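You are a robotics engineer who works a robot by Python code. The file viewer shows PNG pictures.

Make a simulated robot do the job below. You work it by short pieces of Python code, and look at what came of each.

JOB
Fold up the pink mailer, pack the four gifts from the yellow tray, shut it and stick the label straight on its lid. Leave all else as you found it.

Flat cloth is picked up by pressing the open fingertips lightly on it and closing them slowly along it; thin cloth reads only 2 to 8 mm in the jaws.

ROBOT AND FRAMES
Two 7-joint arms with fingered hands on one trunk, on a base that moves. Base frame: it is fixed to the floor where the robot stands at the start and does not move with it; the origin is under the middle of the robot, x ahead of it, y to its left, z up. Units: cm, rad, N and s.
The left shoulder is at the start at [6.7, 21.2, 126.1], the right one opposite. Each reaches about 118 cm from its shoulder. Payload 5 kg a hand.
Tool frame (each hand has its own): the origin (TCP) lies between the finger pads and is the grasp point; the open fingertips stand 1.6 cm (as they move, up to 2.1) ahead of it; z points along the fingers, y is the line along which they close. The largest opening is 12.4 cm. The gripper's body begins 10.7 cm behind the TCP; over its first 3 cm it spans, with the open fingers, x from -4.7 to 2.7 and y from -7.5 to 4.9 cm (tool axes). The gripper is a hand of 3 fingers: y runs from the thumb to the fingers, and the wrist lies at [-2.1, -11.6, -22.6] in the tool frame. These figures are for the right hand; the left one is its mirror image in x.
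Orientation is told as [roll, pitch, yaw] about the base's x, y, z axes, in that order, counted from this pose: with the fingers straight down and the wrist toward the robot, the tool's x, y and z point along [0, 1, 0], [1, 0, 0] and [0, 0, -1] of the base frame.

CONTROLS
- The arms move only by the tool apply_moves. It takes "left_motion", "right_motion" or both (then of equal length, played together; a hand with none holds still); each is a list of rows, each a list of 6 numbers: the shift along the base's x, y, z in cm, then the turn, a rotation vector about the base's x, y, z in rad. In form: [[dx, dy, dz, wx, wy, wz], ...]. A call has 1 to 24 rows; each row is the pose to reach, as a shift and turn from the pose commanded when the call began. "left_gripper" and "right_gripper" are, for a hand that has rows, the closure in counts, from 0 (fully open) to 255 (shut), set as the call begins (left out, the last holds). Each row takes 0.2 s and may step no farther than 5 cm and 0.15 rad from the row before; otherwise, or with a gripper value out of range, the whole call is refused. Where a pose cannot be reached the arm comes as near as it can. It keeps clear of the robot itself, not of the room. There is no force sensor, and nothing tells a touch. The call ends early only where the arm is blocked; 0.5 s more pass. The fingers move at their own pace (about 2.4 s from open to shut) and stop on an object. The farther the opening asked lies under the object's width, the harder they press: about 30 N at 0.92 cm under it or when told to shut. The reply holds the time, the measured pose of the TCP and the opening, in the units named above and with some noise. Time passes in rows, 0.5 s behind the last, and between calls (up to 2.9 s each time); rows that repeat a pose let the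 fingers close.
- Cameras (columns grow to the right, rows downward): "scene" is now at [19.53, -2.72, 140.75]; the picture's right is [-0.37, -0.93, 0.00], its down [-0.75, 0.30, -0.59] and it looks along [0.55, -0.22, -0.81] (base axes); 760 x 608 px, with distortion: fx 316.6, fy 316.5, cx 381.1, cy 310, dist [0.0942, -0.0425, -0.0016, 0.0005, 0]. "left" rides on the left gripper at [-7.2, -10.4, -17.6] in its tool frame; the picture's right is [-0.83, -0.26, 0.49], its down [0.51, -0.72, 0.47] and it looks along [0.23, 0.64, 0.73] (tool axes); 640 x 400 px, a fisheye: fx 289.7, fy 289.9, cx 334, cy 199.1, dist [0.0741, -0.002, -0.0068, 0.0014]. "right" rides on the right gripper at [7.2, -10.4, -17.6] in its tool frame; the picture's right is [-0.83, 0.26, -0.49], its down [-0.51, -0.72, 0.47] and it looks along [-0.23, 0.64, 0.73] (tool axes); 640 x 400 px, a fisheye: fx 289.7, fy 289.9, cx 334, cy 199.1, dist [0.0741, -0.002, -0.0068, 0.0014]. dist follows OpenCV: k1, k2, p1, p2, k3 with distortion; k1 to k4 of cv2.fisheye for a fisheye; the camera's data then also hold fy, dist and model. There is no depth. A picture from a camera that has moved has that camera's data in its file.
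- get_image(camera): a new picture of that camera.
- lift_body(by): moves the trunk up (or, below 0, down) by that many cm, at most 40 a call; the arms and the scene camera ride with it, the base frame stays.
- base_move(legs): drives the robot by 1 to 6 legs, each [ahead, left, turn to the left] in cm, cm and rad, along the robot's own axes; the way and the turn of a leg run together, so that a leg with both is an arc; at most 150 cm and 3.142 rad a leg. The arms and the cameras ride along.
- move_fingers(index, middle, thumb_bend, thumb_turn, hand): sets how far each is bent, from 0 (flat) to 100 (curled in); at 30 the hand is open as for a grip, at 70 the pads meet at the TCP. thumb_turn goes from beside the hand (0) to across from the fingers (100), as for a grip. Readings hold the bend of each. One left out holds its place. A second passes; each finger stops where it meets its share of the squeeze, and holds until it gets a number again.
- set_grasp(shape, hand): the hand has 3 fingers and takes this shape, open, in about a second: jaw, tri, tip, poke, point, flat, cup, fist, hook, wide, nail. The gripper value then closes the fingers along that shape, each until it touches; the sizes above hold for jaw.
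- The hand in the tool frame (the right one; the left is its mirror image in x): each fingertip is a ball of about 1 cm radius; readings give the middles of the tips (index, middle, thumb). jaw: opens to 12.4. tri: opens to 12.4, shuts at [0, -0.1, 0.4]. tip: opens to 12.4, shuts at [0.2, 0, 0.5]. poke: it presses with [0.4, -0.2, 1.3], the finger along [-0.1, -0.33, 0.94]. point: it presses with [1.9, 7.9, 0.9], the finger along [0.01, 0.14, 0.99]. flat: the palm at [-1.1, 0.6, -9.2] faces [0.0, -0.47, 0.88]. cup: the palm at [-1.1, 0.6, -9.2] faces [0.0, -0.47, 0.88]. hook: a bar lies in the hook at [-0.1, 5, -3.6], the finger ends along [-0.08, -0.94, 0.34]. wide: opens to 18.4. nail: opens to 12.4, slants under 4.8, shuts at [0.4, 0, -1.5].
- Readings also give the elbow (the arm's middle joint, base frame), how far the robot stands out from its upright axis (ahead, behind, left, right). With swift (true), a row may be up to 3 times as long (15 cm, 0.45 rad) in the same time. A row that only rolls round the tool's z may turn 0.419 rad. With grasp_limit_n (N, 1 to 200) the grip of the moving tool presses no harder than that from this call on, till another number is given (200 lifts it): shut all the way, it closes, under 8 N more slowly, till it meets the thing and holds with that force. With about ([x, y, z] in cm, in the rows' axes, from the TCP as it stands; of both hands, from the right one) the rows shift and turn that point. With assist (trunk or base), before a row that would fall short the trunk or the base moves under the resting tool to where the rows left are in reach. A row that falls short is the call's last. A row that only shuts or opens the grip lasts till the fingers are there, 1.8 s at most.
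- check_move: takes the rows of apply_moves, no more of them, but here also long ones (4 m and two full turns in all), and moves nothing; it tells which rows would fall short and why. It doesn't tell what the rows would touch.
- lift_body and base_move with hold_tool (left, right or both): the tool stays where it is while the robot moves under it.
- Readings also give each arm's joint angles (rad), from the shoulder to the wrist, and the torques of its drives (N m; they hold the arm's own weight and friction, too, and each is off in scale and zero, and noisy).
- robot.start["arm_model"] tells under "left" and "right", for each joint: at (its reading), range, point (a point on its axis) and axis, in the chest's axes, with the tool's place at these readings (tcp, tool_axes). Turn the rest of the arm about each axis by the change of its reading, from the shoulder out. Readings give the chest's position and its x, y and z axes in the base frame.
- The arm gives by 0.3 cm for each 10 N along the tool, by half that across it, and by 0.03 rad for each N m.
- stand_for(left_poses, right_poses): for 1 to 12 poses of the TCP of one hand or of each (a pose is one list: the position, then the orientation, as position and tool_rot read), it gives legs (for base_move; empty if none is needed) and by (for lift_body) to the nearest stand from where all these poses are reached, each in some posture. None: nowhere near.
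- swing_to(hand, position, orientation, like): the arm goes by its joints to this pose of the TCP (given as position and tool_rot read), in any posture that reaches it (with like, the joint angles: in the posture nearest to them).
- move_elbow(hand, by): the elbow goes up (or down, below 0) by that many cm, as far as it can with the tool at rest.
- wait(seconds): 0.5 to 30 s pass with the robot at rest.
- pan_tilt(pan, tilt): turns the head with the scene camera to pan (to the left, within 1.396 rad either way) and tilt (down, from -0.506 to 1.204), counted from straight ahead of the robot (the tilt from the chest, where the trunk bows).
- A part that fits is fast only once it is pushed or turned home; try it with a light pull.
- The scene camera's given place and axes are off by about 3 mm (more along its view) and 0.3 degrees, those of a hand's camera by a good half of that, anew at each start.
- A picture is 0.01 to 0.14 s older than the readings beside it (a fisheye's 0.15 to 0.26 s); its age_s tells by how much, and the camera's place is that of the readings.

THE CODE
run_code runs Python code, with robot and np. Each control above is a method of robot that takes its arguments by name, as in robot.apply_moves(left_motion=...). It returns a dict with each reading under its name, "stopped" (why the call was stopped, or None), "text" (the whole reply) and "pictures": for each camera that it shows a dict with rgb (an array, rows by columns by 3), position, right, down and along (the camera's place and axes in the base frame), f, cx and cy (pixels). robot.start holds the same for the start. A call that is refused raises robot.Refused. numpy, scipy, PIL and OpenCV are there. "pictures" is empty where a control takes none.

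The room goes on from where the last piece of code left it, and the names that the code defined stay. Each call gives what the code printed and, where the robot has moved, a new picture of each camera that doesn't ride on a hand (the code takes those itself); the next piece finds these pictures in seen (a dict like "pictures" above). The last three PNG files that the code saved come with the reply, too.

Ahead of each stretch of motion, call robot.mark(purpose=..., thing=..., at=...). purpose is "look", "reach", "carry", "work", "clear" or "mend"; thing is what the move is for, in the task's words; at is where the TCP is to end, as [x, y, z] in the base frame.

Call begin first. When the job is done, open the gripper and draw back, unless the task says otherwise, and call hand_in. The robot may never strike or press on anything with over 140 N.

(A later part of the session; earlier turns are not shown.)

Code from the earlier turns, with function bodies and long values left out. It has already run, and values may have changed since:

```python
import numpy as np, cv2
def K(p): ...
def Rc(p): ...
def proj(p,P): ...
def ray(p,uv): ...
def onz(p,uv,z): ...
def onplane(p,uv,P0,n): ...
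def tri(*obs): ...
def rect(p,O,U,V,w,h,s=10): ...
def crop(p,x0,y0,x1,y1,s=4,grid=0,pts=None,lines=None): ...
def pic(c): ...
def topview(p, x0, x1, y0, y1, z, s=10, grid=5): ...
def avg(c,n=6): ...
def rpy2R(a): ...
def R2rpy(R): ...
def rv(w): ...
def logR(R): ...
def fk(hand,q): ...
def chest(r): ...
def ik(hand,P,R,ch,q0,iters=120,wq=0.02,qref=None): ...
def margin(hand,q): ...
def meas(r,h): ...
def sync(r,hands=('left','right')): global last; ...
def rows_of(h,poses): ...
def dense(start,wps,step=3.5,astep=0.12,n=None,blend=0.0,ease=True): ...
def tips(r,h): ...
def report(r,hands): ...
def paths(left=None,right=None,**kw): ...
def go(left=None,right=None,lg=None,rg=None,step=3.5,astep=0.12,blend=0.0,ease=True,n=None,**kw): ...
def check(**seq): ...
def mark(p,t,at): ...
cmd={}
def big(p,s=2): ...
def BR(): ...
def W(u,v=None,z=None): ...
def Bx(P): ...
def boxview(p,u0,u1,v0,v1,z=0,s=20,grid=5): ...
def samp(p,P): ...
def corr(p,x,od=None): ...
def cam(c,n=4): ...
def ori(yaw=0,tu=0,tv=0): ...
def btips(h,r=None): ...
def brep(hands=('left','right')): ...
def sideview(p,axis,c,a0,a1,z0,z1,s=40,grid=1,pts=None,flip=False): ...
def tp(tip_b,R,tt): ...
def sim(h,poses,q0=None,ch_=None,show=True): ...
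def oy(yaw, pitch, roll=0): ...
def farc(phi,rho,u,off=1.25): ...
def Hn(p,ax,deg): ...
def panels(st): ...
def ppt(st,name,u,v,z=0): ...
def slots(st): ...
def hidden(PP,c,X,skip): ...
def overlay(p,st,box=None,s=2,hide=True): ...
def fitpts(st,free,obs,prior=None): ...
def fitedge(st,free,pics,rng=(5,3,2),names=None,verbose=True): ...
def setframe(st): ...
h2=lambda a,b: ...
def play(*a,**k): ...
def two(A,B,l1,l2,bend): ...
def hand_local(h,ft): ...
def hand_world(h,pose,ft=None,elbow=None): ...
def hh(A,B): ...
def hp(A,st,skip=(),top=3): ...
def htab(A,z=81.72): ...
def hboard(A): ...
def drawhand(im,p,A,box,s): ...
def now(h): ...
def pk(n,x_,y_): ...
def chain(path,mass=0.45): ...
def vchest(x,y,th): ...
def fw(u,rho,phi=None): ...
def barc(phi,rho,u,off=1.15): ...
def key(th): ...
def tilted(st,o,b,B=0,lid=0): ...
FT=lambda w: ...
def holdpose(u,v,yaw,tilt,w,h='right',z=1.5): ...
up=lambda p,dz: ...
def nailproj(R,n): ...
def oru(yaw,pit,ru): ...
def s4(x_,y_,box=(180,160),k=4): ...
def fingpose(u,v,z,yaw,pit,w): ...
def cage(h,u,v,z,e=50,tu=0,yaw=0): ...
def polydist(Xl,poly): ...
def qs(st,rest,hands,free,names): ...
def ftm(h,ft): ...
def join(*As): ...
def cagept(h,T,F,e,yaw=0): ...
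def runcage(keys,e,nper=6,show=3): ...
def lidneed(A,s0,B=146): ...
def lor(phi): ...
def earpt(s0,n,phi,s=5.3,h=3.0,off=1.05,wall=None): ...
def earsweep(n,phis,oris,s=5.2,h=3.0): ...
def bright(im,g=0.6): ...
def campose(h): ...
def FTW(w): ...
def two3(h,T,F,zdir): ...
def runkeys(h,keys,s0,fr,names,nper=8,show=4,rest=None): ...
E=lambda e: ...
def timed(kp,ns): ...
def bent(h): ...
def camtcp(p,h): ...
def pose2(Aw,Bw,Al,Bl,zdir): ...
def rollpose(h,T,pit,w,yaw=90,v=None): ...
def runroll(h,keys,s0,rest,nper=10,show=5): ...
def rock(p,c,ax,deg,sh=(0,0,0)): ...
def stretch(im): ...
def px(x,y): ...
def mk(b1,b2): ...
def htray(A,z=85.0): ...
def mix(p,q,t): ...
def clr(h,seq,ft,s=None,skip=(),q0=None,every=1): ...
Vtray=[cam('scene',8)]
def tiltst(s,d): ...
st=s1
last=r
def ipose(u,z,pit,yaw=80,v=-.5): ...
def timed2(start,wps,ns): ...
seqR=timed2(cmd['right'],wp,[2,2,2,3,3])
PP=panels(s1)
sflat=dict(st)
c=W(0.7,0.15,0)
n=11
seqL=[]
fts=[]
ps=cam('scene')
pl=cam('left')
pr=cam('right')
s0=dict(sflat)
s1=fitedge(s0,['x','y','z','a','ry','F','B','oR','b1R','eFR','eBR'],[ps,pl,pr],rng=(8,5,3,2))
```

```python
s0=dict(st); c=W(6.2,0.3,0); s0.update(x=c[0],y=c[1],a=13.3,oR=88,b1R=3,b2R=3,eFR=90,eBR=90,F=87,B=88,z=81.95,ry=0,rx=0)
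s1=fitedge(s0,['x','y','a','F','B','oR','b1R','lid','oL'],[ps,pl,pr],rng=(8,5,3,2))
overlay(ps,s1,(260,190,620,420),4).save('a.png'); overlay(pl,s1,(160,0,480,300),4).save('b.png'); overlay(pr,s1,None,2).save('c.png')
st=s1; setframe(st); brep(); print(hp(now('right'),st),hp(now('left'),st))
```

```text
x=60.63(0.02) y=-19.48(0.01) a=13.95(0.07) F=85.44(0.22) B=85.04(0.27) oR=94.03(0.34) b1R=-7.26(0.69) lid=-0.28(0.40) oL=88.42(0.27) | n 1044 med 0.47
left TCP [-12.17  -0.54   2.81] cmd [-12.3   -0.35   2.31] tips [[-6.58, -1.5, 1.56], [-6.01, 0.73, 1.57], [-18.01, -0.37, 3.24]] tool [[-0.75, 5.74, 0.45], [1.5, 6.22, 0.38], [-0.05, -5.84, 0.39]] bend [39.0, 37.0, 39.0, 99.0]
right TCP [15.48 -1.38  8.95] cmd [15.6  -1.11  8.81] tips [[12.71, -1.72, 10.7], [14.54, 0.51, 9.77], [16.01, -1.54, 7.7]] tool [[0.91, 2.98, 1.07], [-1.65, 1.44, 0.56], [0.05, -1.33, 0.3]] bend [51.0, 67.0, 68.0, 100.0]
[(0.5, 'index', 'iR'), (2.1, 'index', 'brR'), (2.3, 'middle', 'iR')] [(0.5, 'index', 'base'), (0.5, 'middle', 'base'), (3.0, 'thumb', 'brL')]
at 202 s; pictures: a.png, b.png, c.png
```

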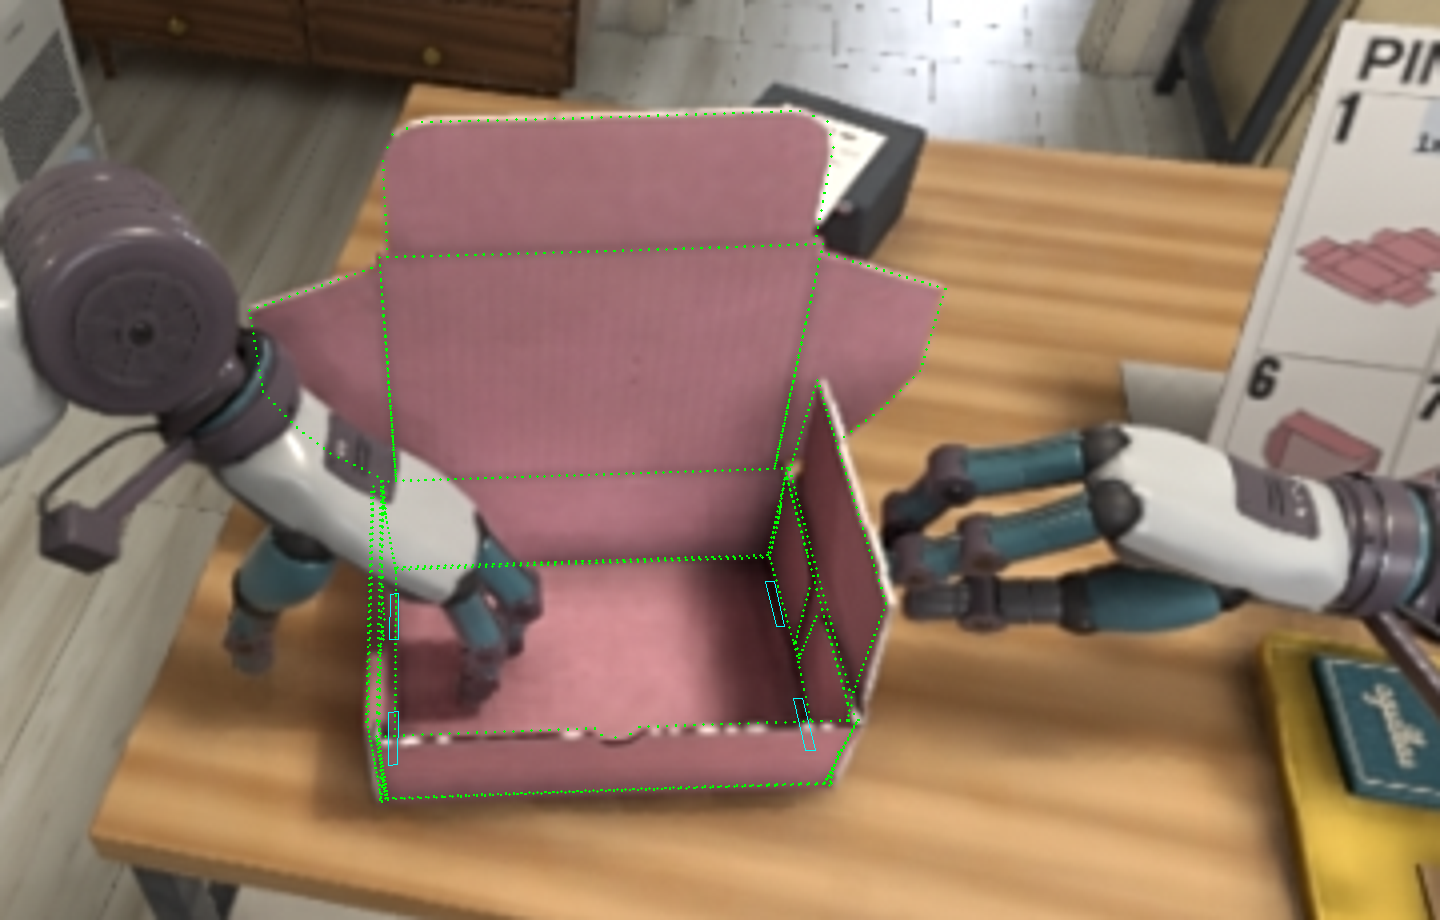

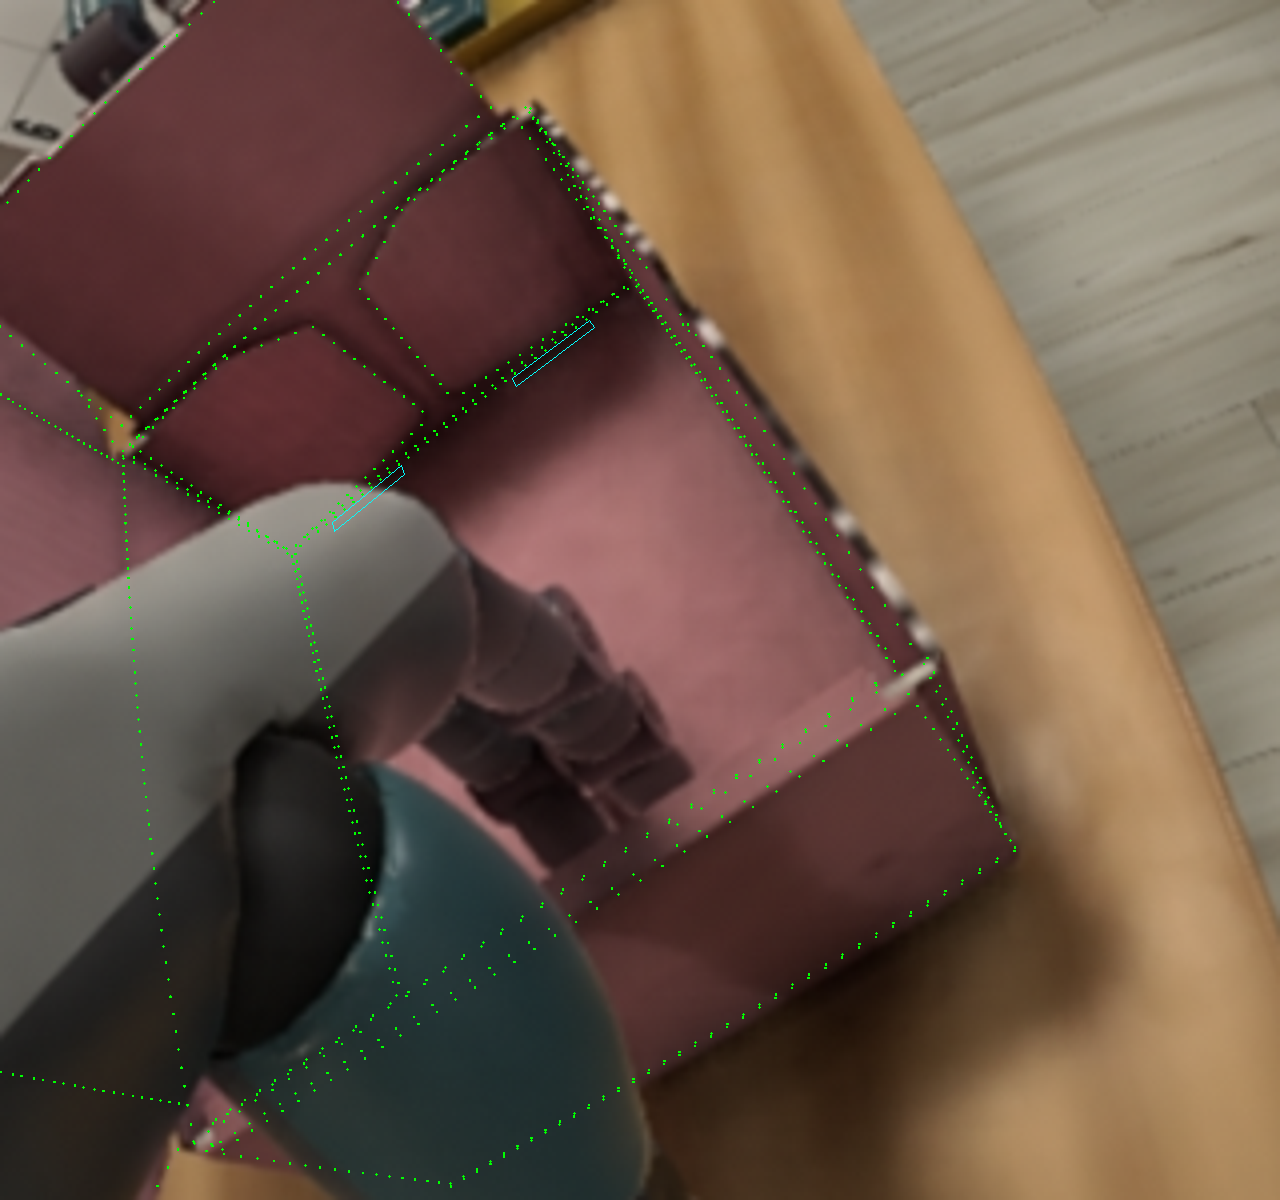

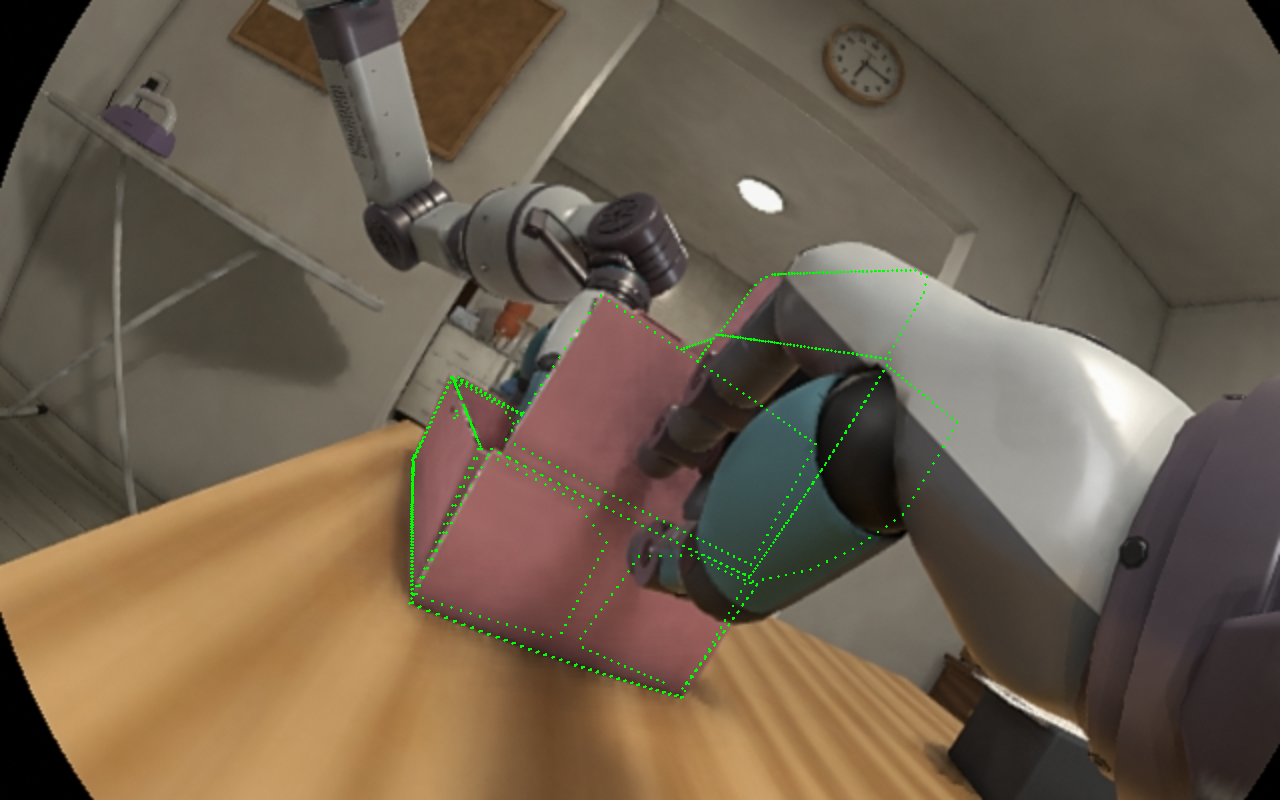

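```python
st.update(oR=90.5,b1R=0,b2R=0)
rest=dict(st); rest.update(oR=45,b1R=0,b2R=0)
keysR=[(16.3,6.9,57,5,82,-.3),(14.3,7.0,56,5,83,-.3),(12.95,6.4,50,5,84,-.3),(12.85,5.6,27,5,88,-.2),(12.85,4.3,14,5,90,-.1)]
o=runroll('right',keysR,st,rest,10,5)
wp=[rollpose('right',k[:2],*k[2:]) for k in keysR]
seqR=timed2(cmd['right'],wp,[3,2,2,4,3])
q=clr('right',seqR,FTW(5),skip=('iR','brR','oR','eBR','eFR'),every=2)
print(hh(hand_world('right',wp[-1],FTW(5)),now('left')))
r=check(right=seqR)
```

```text
k 0.0 [89, 4, 3] rho 4.7 [12.3 12.8] [('iR', 'index', 10, 0.2)] (5.8, 'thumb') [(3.9, 'thumb', 'eFR')]
k 0.5 [82, 20, 16] rho 5.0 [11.3 12.8] [('iR', 'index', 10, 1.1)] (5.9, 'thumb') [(3.0, 'thumb', 'eFR')]
k 1.0 [78, 28, 24] rho 5.6 [10.2 12.8] [('iR', 'index', 10, 1.1)] (5.9, 'thumb') [(2.0, 'thumb', 'eFR')]
k 1.5 [83, 29, 25] rho 5.2 [ 9.2 12.3] [('oR', 'thumb', 32, 0.4), ('iR', 'index', 10, 1.2)] (5.8, 'thumb') [(1.3, 'thumb', 'eFR')]
k 2.0 [89, 29, 25] rho 4.9 [ 8.3 11.7] [('oR', 'thumb', 32, 0.8), ('iR', 'index', 10, 1.3)] (5.5, 'thumb') [(0.6, 'thumb', 'eFR')]
k 2.5 [89, 39, 34] rho 4.6 [ 7.3 10.3] [('oR', 'thumb', 32, 0.8), ('iR', 'index', 10, 1.7)] (5.1, 'thumb') [(0.5, 'thumb', 'eFR')]
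k 3.0 [89, 49, 43] rho 4.7 [6.5 8.7] [('oR', 'thumb', 32, 1.4), ('iR', 'index', 10, 0.9), ('iR', 'middle', 21, 1.1)] (4.7, 'thumb') [(0.5, 'thumb', 'eFR')]
k 3.5 [89, 57, 51] rho 4.9 [6.2 7.3] [('oR', 'thumb', 32, 2.2), ('iR', 'index', 10, 0.7), ('iR', 'middle', 21, 1.5)] (4.1, 'thumb') [(0.5, 'thumb', 'eFR')]
k 4.0 [89, 63, 58] rho 5.4 [6.  5.9] [('oR', 'thumb', 32, 3.0), ('iR', 'index', 10, 1.1), ('iR', 'middle', 21, 1.1)] (3.4, 'thumb') [(0.5, 'thumb', 'eFR')]
0 [15.3 -0.8  9.3] ik 0.0 m 0.68 2 [(6.1, 'middle', 'dR'), (6.6, 'middle', 'lid')] tab (5.1, 'thumb') tray (4.1, 'wrist') brd (5.0, 'wrist')
2 [14.7 -0.1 10.1] ik 0.0 m 0.69 2 [(5.6, 'middle', 'dR'), (6.0, 'middle', 'lid')] tab (5.8, 'thumb') tray (3.8, 'wrist') brd (3.4, 'wrist')
4 [12.6 -0.1 10.2] ik 0.0 m 0.68 2 [(5.7, 'middle', 'dR'), (5.7, 'middle', 'lid')] tab (5.9, 'thumb') tray (4.3, 'wrist') brd (3.8, 'wrist')
6 [11.  -0.1  9.4] ik 0.0 m 0.65 2 [(5.4, 'palm', 'dR'), (5.4, 'thumb', 'base')] tab (5.5, 'thumb') tray (6.2, 'wrist') brd (4.7, 'wrist')
8 [10.4 -0.1  8.5] ik 0.0 m 0.55 2 [(5.0, 'thumb', 'base'), (5.1, 'palm', 'dR')] tab (5.0, 'thumb') tray (10.3, 'wrist') brd (6.3, 'wrist')
10 [ 9.8 -0.1  7.6] ik 0.0 m 0.42 2 [(4.6, 'thumb', 'base'), (4.7, 'palm', 'dR')] tab (4.7, 'thumb') tray (14.4, 'wrist') brd (8.1, 'wrist')
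12 [ 9.6 -0.1  6.2] ik 0.0 m 0.3 2 [(3.8, 'thumb', 'base'), (4.4, 'palm', 'dR')] tab (3.8, 'thumb') tray (16.8, 'wrist') brd (9.7, 'wrist')
13 [ 9.5 -0.1  5.6] ik 0.0 m 0.24 2 [(3.3, 'thumb', 'base'), (4.3, 'palm', 'dR')] tab (3.4, 'thumb') tray (17.9, 'cam') brd (10.6, 'wrist')
(8.1, 'index', 'middle')
every row is in reach
right fingertips at the last pose, as now bent (base frame): [[67.1, -18.9, 87.3], [67.9, -16.2, 87.5], [71.0, -17.1, 87.0]]
at 202 s; pictures: scene
```

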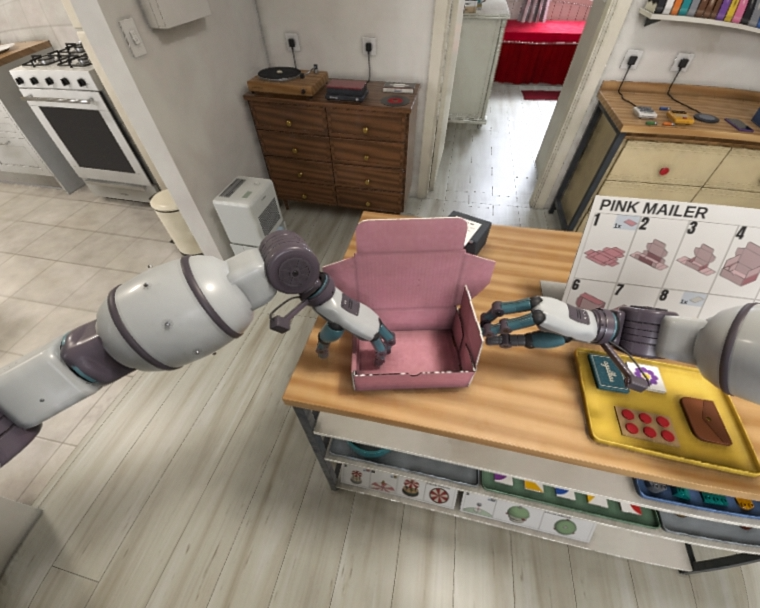

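```python
keysR=[(16.3,6.9,57,5,79,-.2),(14.3,7.0,56,5,80,-.2),(12.95,6.4,50,5,82,-.1),(12.85,5.6,27,5,87,0),(12.85,4.2,15,5,90,0.1)]
wp=[rollpose('right',k[:2],*k[2:]) for k in keysR]
seqR=timed2(cmd['right'],wp,[3,2,2,4,3])
mark('work','right side wall of the pink mailer',seqR[-1][0])
r=play(right=seqR,rg=186,grasp_limit_n=200); brep()
ps=cam('scene'); pl=cam('left'); pr=cam('right')
s0=dict(st); s0.update(oR=89,b1R=70,b2R=52)
s1=fitedge(s0,['x','y','a','F','B','oR','b1R','b2R','lid','oL'],[ps,pl,pr],rng=(8,5,3,2))
overlay(ps,s1,(260,190,620,420),4).save('a.png'); overlay(pl,s1,(160,0,480,300),4).save('b.png'); overlay(pr,s1,None,2).save('c.png')
```

```text
right P [ 69.69 -17.17  87.6 ] rpy [  -0.3  -15.4 -165.8] err [-0.12 -0.07  0.16] [0.2 0.4 0.2] w 5.04 elb [118. -32. 128.] marg 0.36
left TCP [-12.2   -0.37   2.77] cmd [-12.3   -0.35   2.31] tips [[-6.71, -1.29, 1.46], [-6.45, 0.98, 1.43], [-18.04, -0.22, 3.22]] tool [[-0.74, 5.65, 0.5], [1.54, 5.84, 0.53], [-0.05, -5.84, 0.39]] bend [39.0, 39.0, 39.0, 99.0]
right TCP [9.35 0.06 5.68] cmd [9.48 0.1  5.52] tips [[5.88, -0.72, 6.13], [5.7, 1.57, 6.19], [12.73, -0.0, 4.35]] tool [[0.77, 3.47, 0.48], [-1.52, 3.65, 0.48], [0.08, -3.61, 0.39]] bend [54.0, 53.0, 53.0, 100.0]
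x=60.28(0.02) y=-19.57(0.02) a=14.00(0.07) F=85.94(0.23) B=83.85(0.28) oR=87.96(0.28) b1R=93.35(3.87) b2R=26.91(4.13) lid=1.25(0.42) oL=88.11(0.32) | n 956 med 0.48
at 206 s; pictures: scene, a.png, b.png, c.png
```

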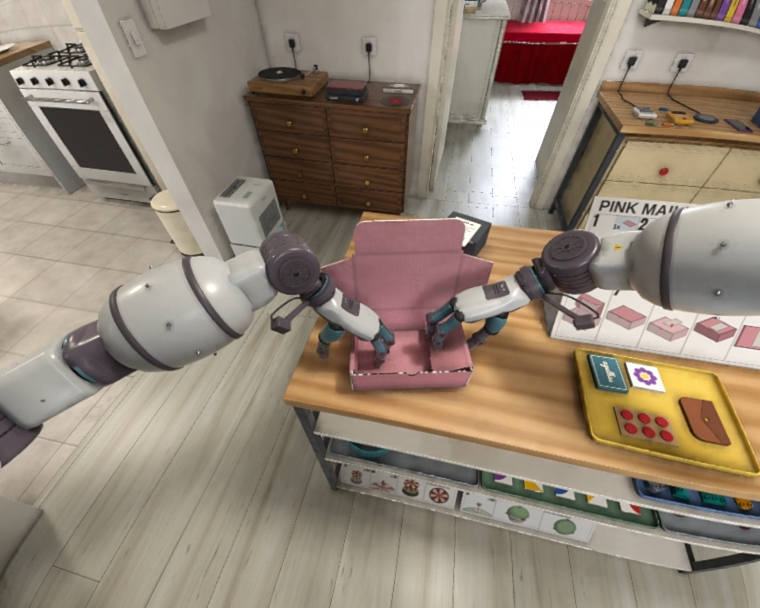

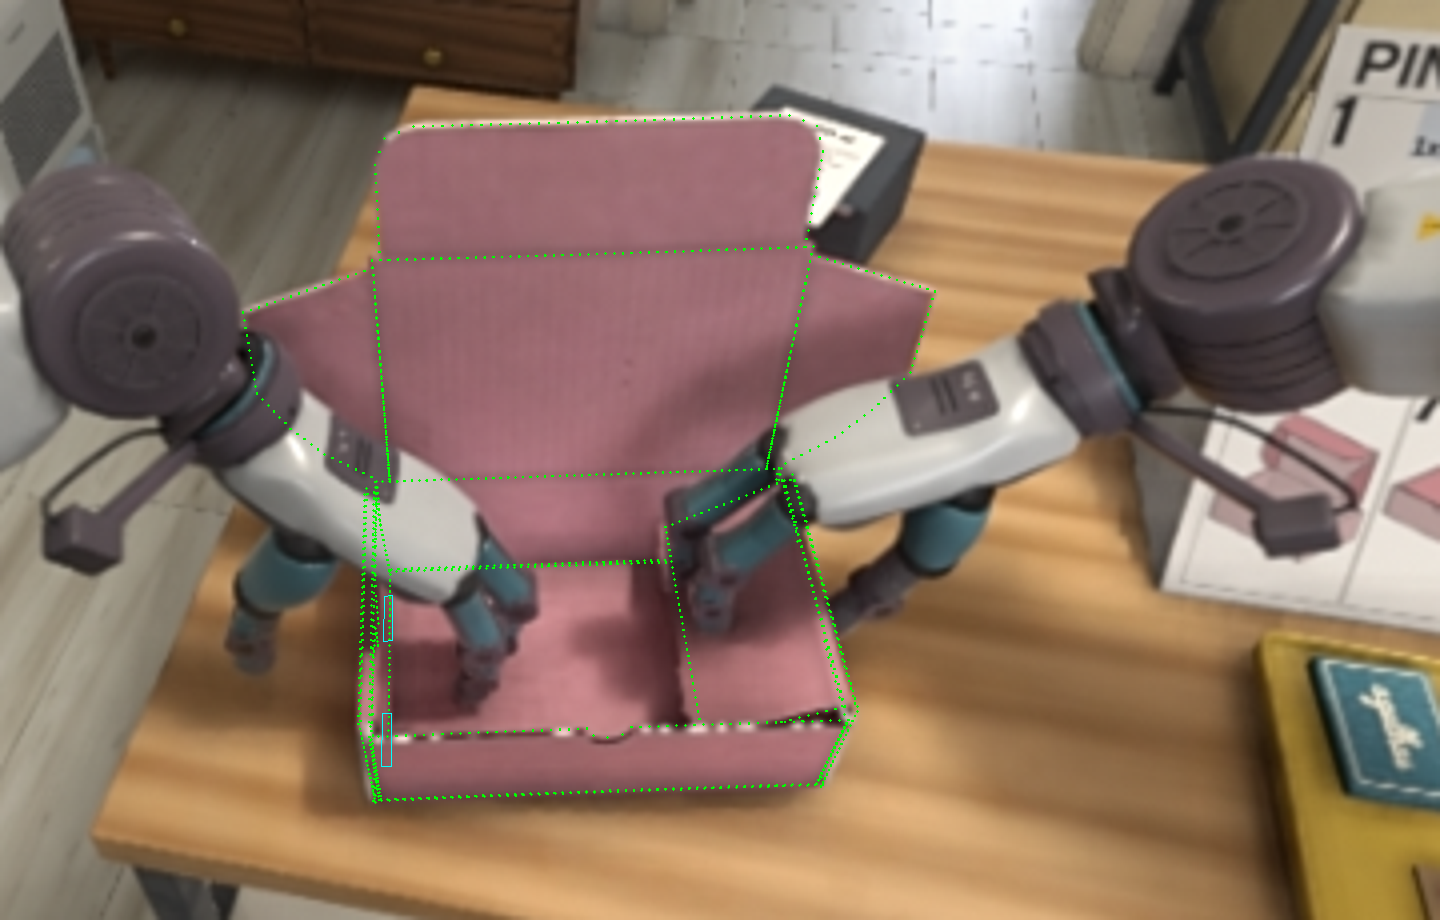

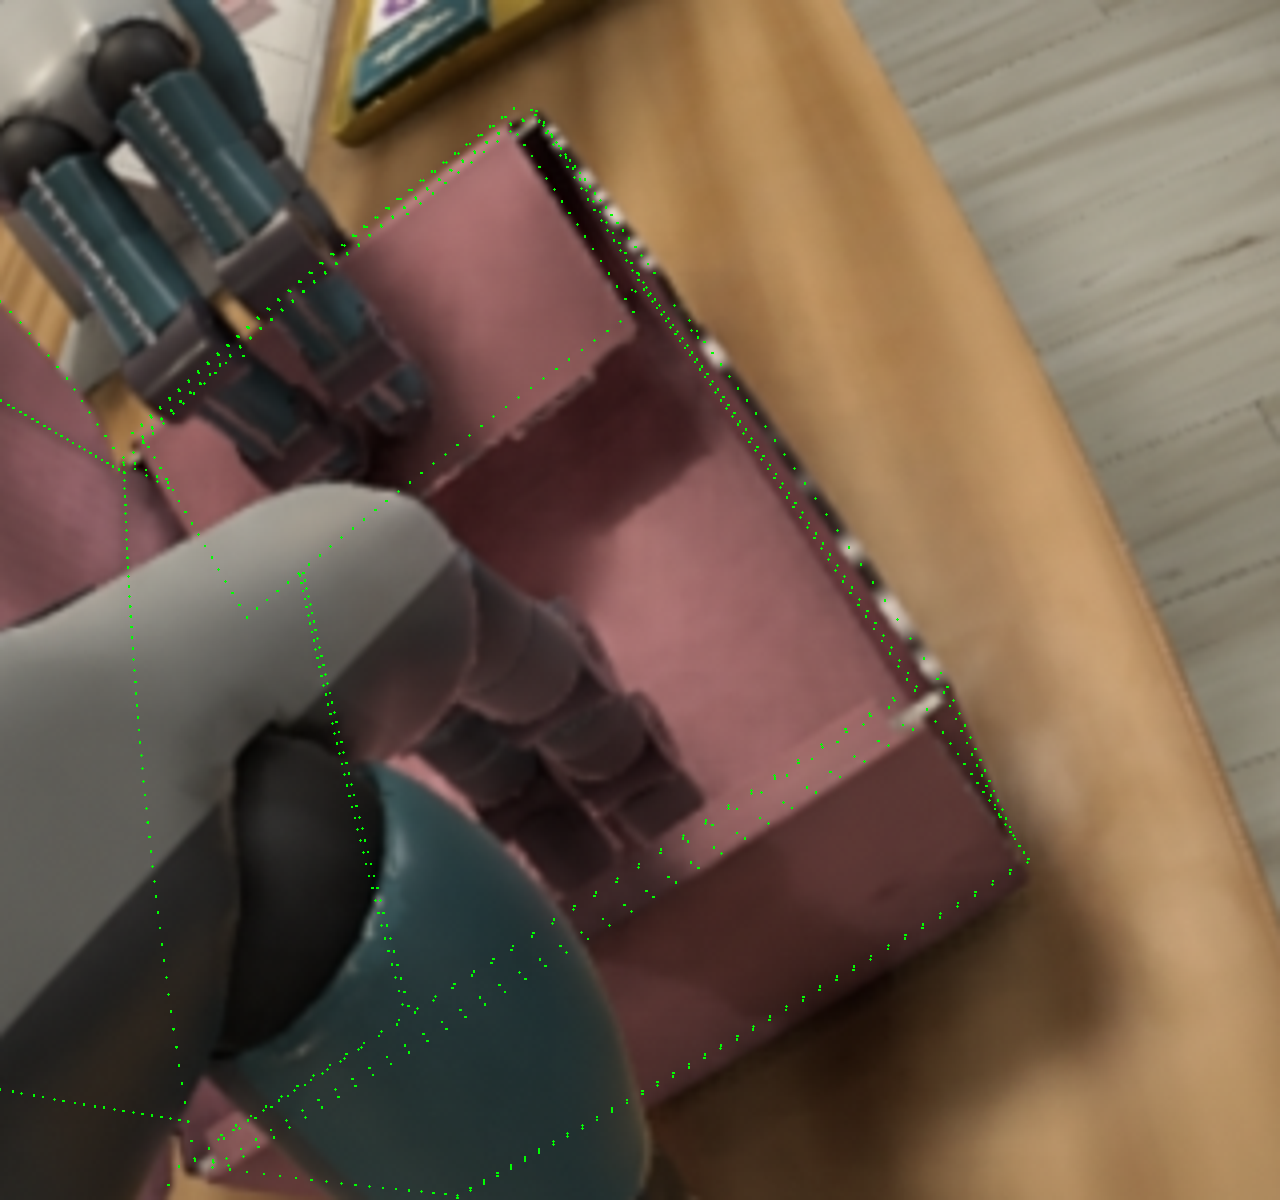

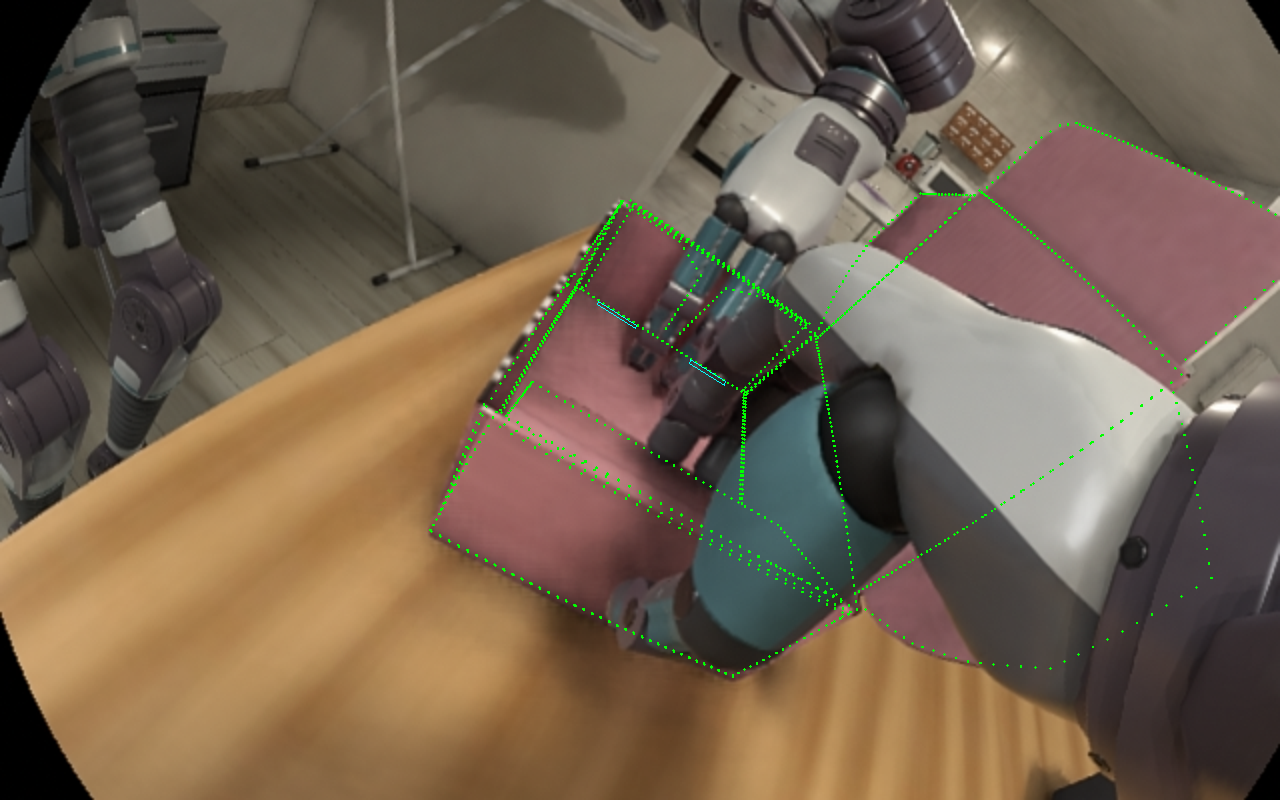

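```python
st=s1; setframe(st)
ftR=np.array(last['right_fingertips']); FM=(ftR[0]+ftR[1])/2
def fpose(u,z,pit,yaw=90,v=0.3): return tp((u,v,z),rollpose('right',(20,5),pit,0,yaw,0)[1],FM)
wp=[fpose(6.4,4.3,10),fpose(7.35,3.1,7),fpose(8.7,2.55,5),fpose(10.0,2.55,4),fpose(10.9,2.6,3),fpose(10.9,1.9,1)]
seqR=timed2(cmd['right'],wp,[2,1,2,2,2,2])
s0=dict(st); s0.update(b1R=90,b2R=90)
q=clr('right',seqR,ftR,s0,skip=('iR','eBR','eFR'),every=2)
r=check(right=seqR)
```

```text
0 [9.9 0.  4.8] ik 0.0 m 0.31 2 [(0.4, 'thumb', 'oR'), (2.1, 'thumb', 'brR')] tab (2.8, 'thumb') tray (17.8, 'cam') brd (10.7, 'wrist')
2 [10.9 -0.1  3.1] ik 0.0 m 0.22 2 [(1.6, 'thumb', 'oR'), (2.1, 'index', 'base')] tab (1.4, 'thumb') tray (17.7, 'cam') brd (11.2, 'wrist')
4 [12.3 -0.1  2.7] ik 0.0 m 0.19 2 [(1.5, 'index', 'base'), (1.5, 'middle', 'base')] tab (1.1, 'thumb') tray (17.0, 'thumb') brd (10.8, 'wrist')
6 [13.6 -0.1  2.8] ik 0.0 m 0.17 2 [(0.5, 'index', 'oR'), (0.7, 'middle', 'oR')] tab (1.2, 'thumb') tray (15.7, 'thumb') brd (10.4, 'wrist')
8 [14.5 -0.1  2.9] ik 0.0 m 0.16 2 [(-0.4, 'index', 'oR'), (-0.2, 'middle', 'oR')] tab (1.4, 'thumb') tray (14.9, 'thumb') brd (10.3, 'wrist')
10 [14.5 -0.1  2.3] ik 0.0 m 0.13 2 [(-0.4, 'index', 'oR'), (-0.2, 'middle', 'oR')] tab (1.0, 'thumb') tray (15.0, 'thumb') brd (10.7, 'wrist')
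every row is in reach
right fingertips at the last pose, as now bent (base frame): [[71.1, -17.8, 83.9], [70.6, -15.6, 83.9], [77.8, -15.3, 84.0]]
at 206 s; pictures: scene
```

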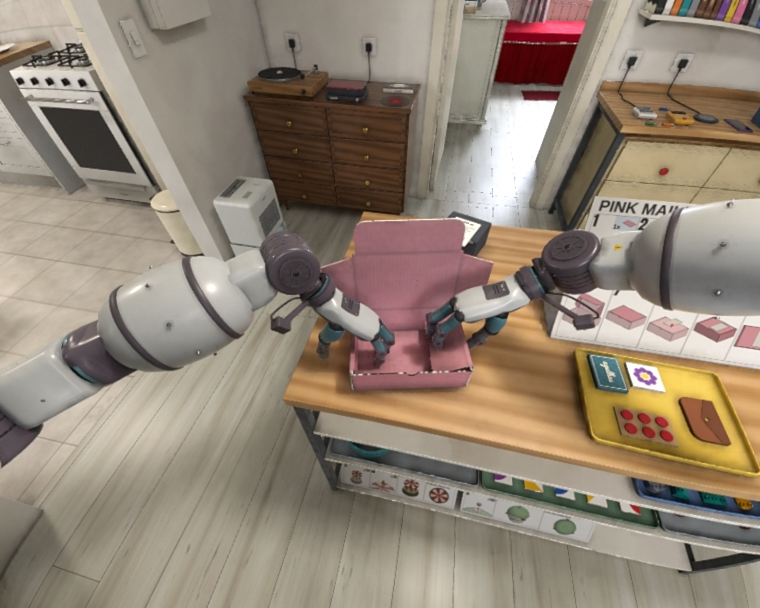

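```python
Vtray.append(cam('scene',10))
mark('work','right side wall of the pink mailer',seqR[8][0])
r=play(right=seqR[:9],left=[(cmd['left'][0]-[0,0,.2],cmd['left'][1])]); brep()
ps=cam('scene'); pl=cam('left'); pr=cam('right')
s0=dict(st); s0.update(oR=88,b1R=85,b2R=88)
s1=fitedge(s0,['x','y','a','F','B','oR','b1R','b2R','lid','oL'],[ps,pl,pr],rng=(8,5,3,2))
overlay(ps,s1,(300,260,540,420),5).save('a.png'); crop(pl,180,0,360,180,7).save('b.png'); overlay(pr,s1,None,2).save('c.png')
```

```text
left P [ 49.27 -22.87  84.66] rpy [ 0.6  7.2 11.9] err [ 0.49 -0.08  0.63] [ 1.  -1.9 -0.2] w 9.99 elb [  9. -54. 102.] marg 0.51
right P [ 73.95 -16.14  84.9 ] rpy [   0.1   -3.2 -166. ] err [-0.4   0.    0.09] [-0.1  0.1  0. ] w 5.28 elb [119. -32. 128.] marg 0.38
left TCP [-11.48  -0.53   2.74] cmd [-11.95  -0.33   2.11] tips [[-5.87, -1.72, 1.51], [-5.1, 0.79, 1.46], [-17.33, -0.37, 3.08]] tool [[-0.99, 5.76, 0.5], [1.55, 6.44, 0.5], [-0.05, -5.84, 0.39]] bend [39.0, 35.0, 39.0, 99.0]
right TCP [14.09  0.03  2.98] cmd [14.48 -0.08  2.89] tips [[10.3, -0.81, 2.66], [10.35, 1.5, 2.64], [17.67, -0.05, 2.39]] tool [[0.84, 3.77, 0.53], [-1.47, 3.72, 0.54], [0.08, -3.61, 0.39]] bend [52.0, 52.0, 53.0, 100.0]
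x=62.09(0.02) y=-19.12(0.02) a=14.65(0.06) F=86.61(0.25) B=83.91(0.27) oR=93.68(0.37) b1R=115.98(3.02) b2R=42.41(3.05) lid=1.10(0.38) oL=273.24(0.36) | n 981 med 0.48
at 208 s; pictures: scene, a.png, b.png, c.png
```

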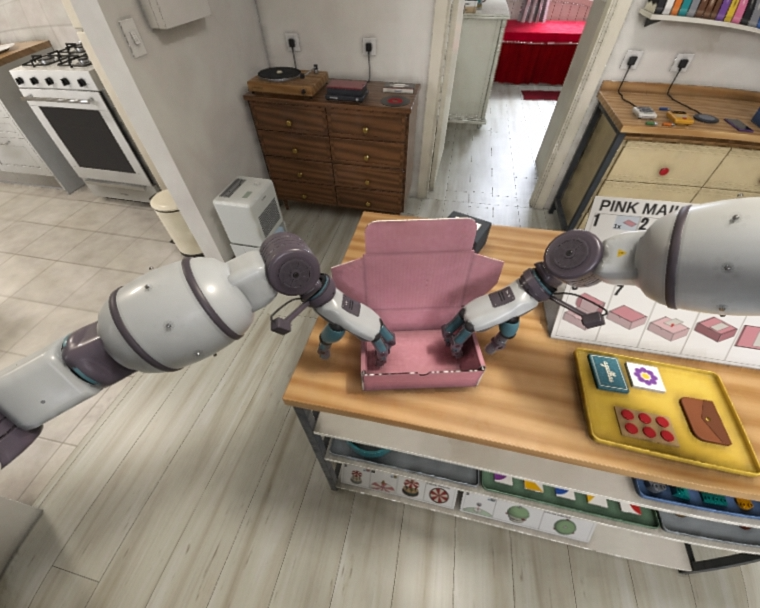

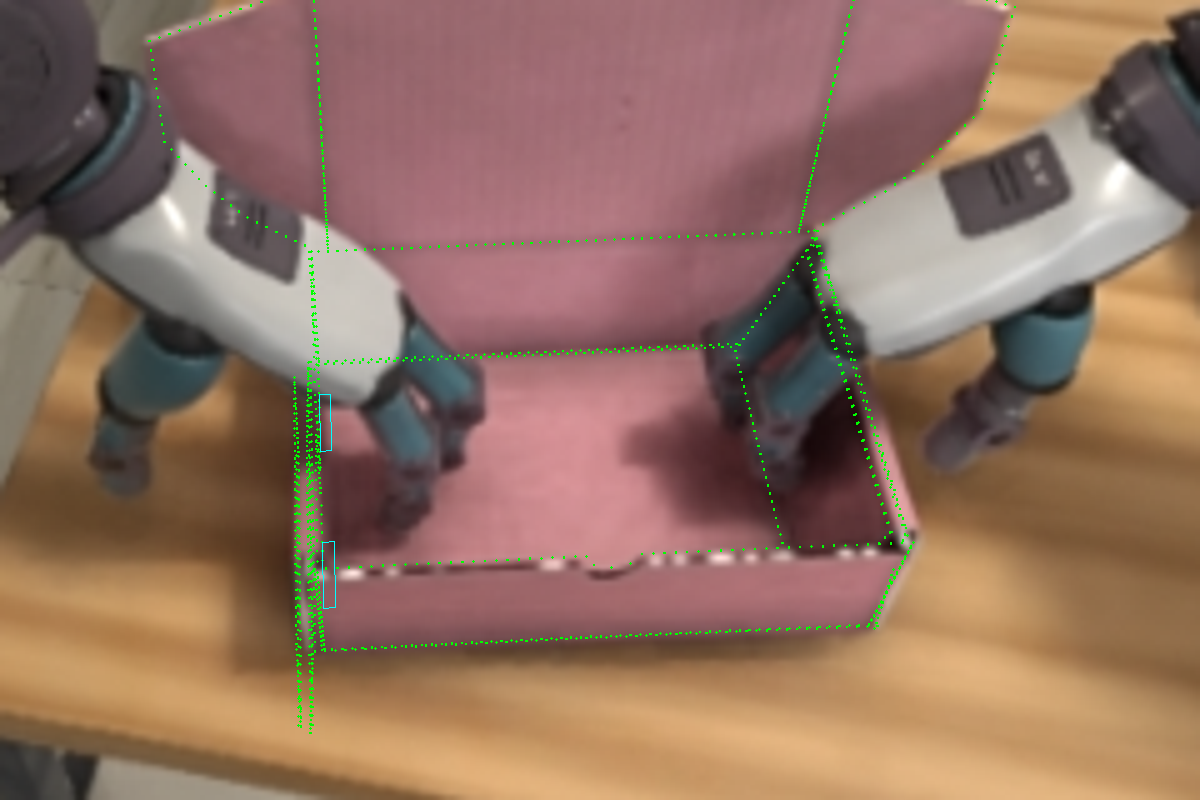

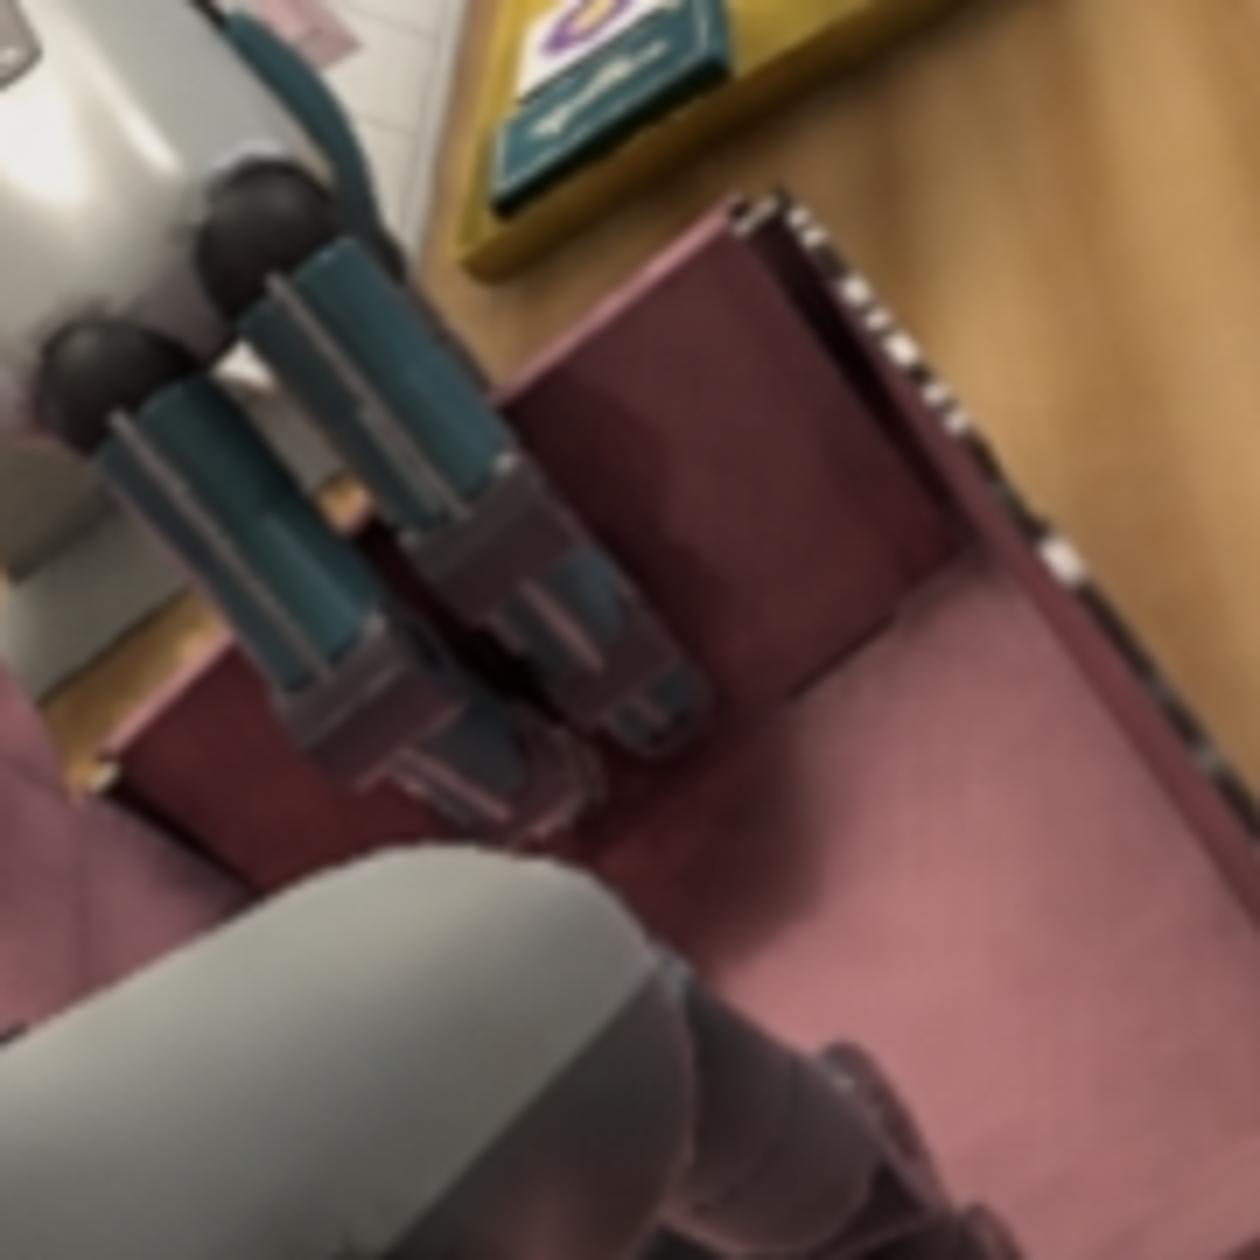

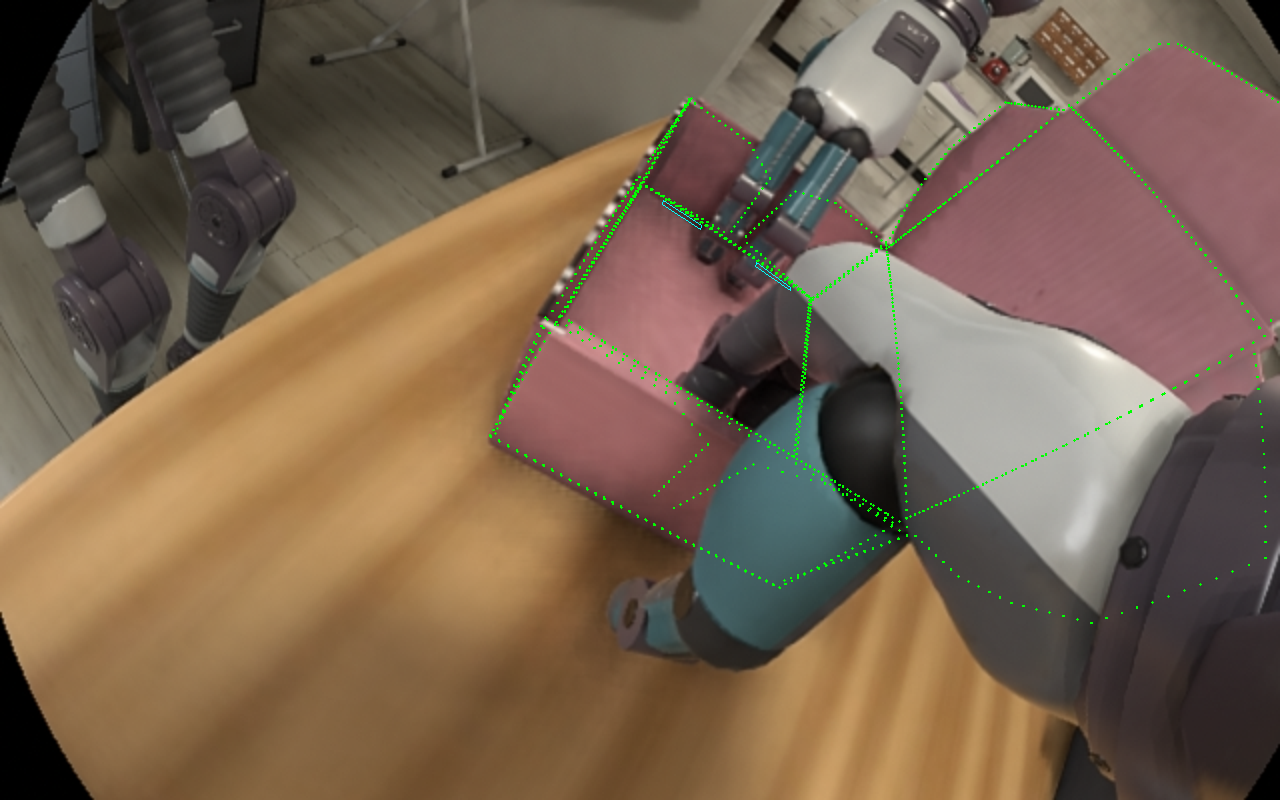

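```python
st=s1; st.update(oL=88.5,oR=90,b1R=92,b2R=70); setframe(st)
mark('work','right side wall of the pink mailer',cmd['right'][0])
r=robot.move_fingers(index=72,middle=72,thumb_bend=80,hand='right'); last=r; brep()
ps=cam('scene'); pl=cam('left'); pr=cam('right')
s1=fitedge(st,['x','y','a','F','B','b2R'],[ps,pl,pr],rng=(5,3,2))
print(bent('right'))
crop(ps,300,260,540,420,5).save('a.png'); crop(pl,180,0,360,180,7).save('b.png')
```

```text
left TCP [-13.57  -0.43   2.8 ] cmd [-13.81  -0.18   2.11] tips [[-8.02, -1.39, 1.57], [-7.96, 0.82, 1.5], [-19.41, -0.21, 3.2]] tool [[-0.7, 5.71, 0.46], [1.51, 5.67, 0.55], [-0.05, -5.84, 0.39]] bend [39.0, 40.0, 39.0, 99.0]
right TCP [12.82 -0.34  3.07] cmd [12.61 -0.23  2.89] tips [[9.49, -1.2, 2.65], [9.44, 1.23, 2.39], [12.89, -0.8, 3.02]] tool [[0.89, 3.29, 0.61], [-1.54, 3.35, 0.88], [0.46, -0.08, 0.04]] bend [53.0, 54.0, 75.0, 100.0]
x=62.53(0.01) y=-18.99(0.02) a=14.07(0.05) F=86.22(0.24) B=84.28(0.08) b2R=60.12(0.90) | n 987 med 0.43
[[9.2, -1.2, 2.5], [9.3, 1.4, 2.4], [12.7, -0.6, 3.0]]
at 210 s; pictures: scene, a.png, b.png
```

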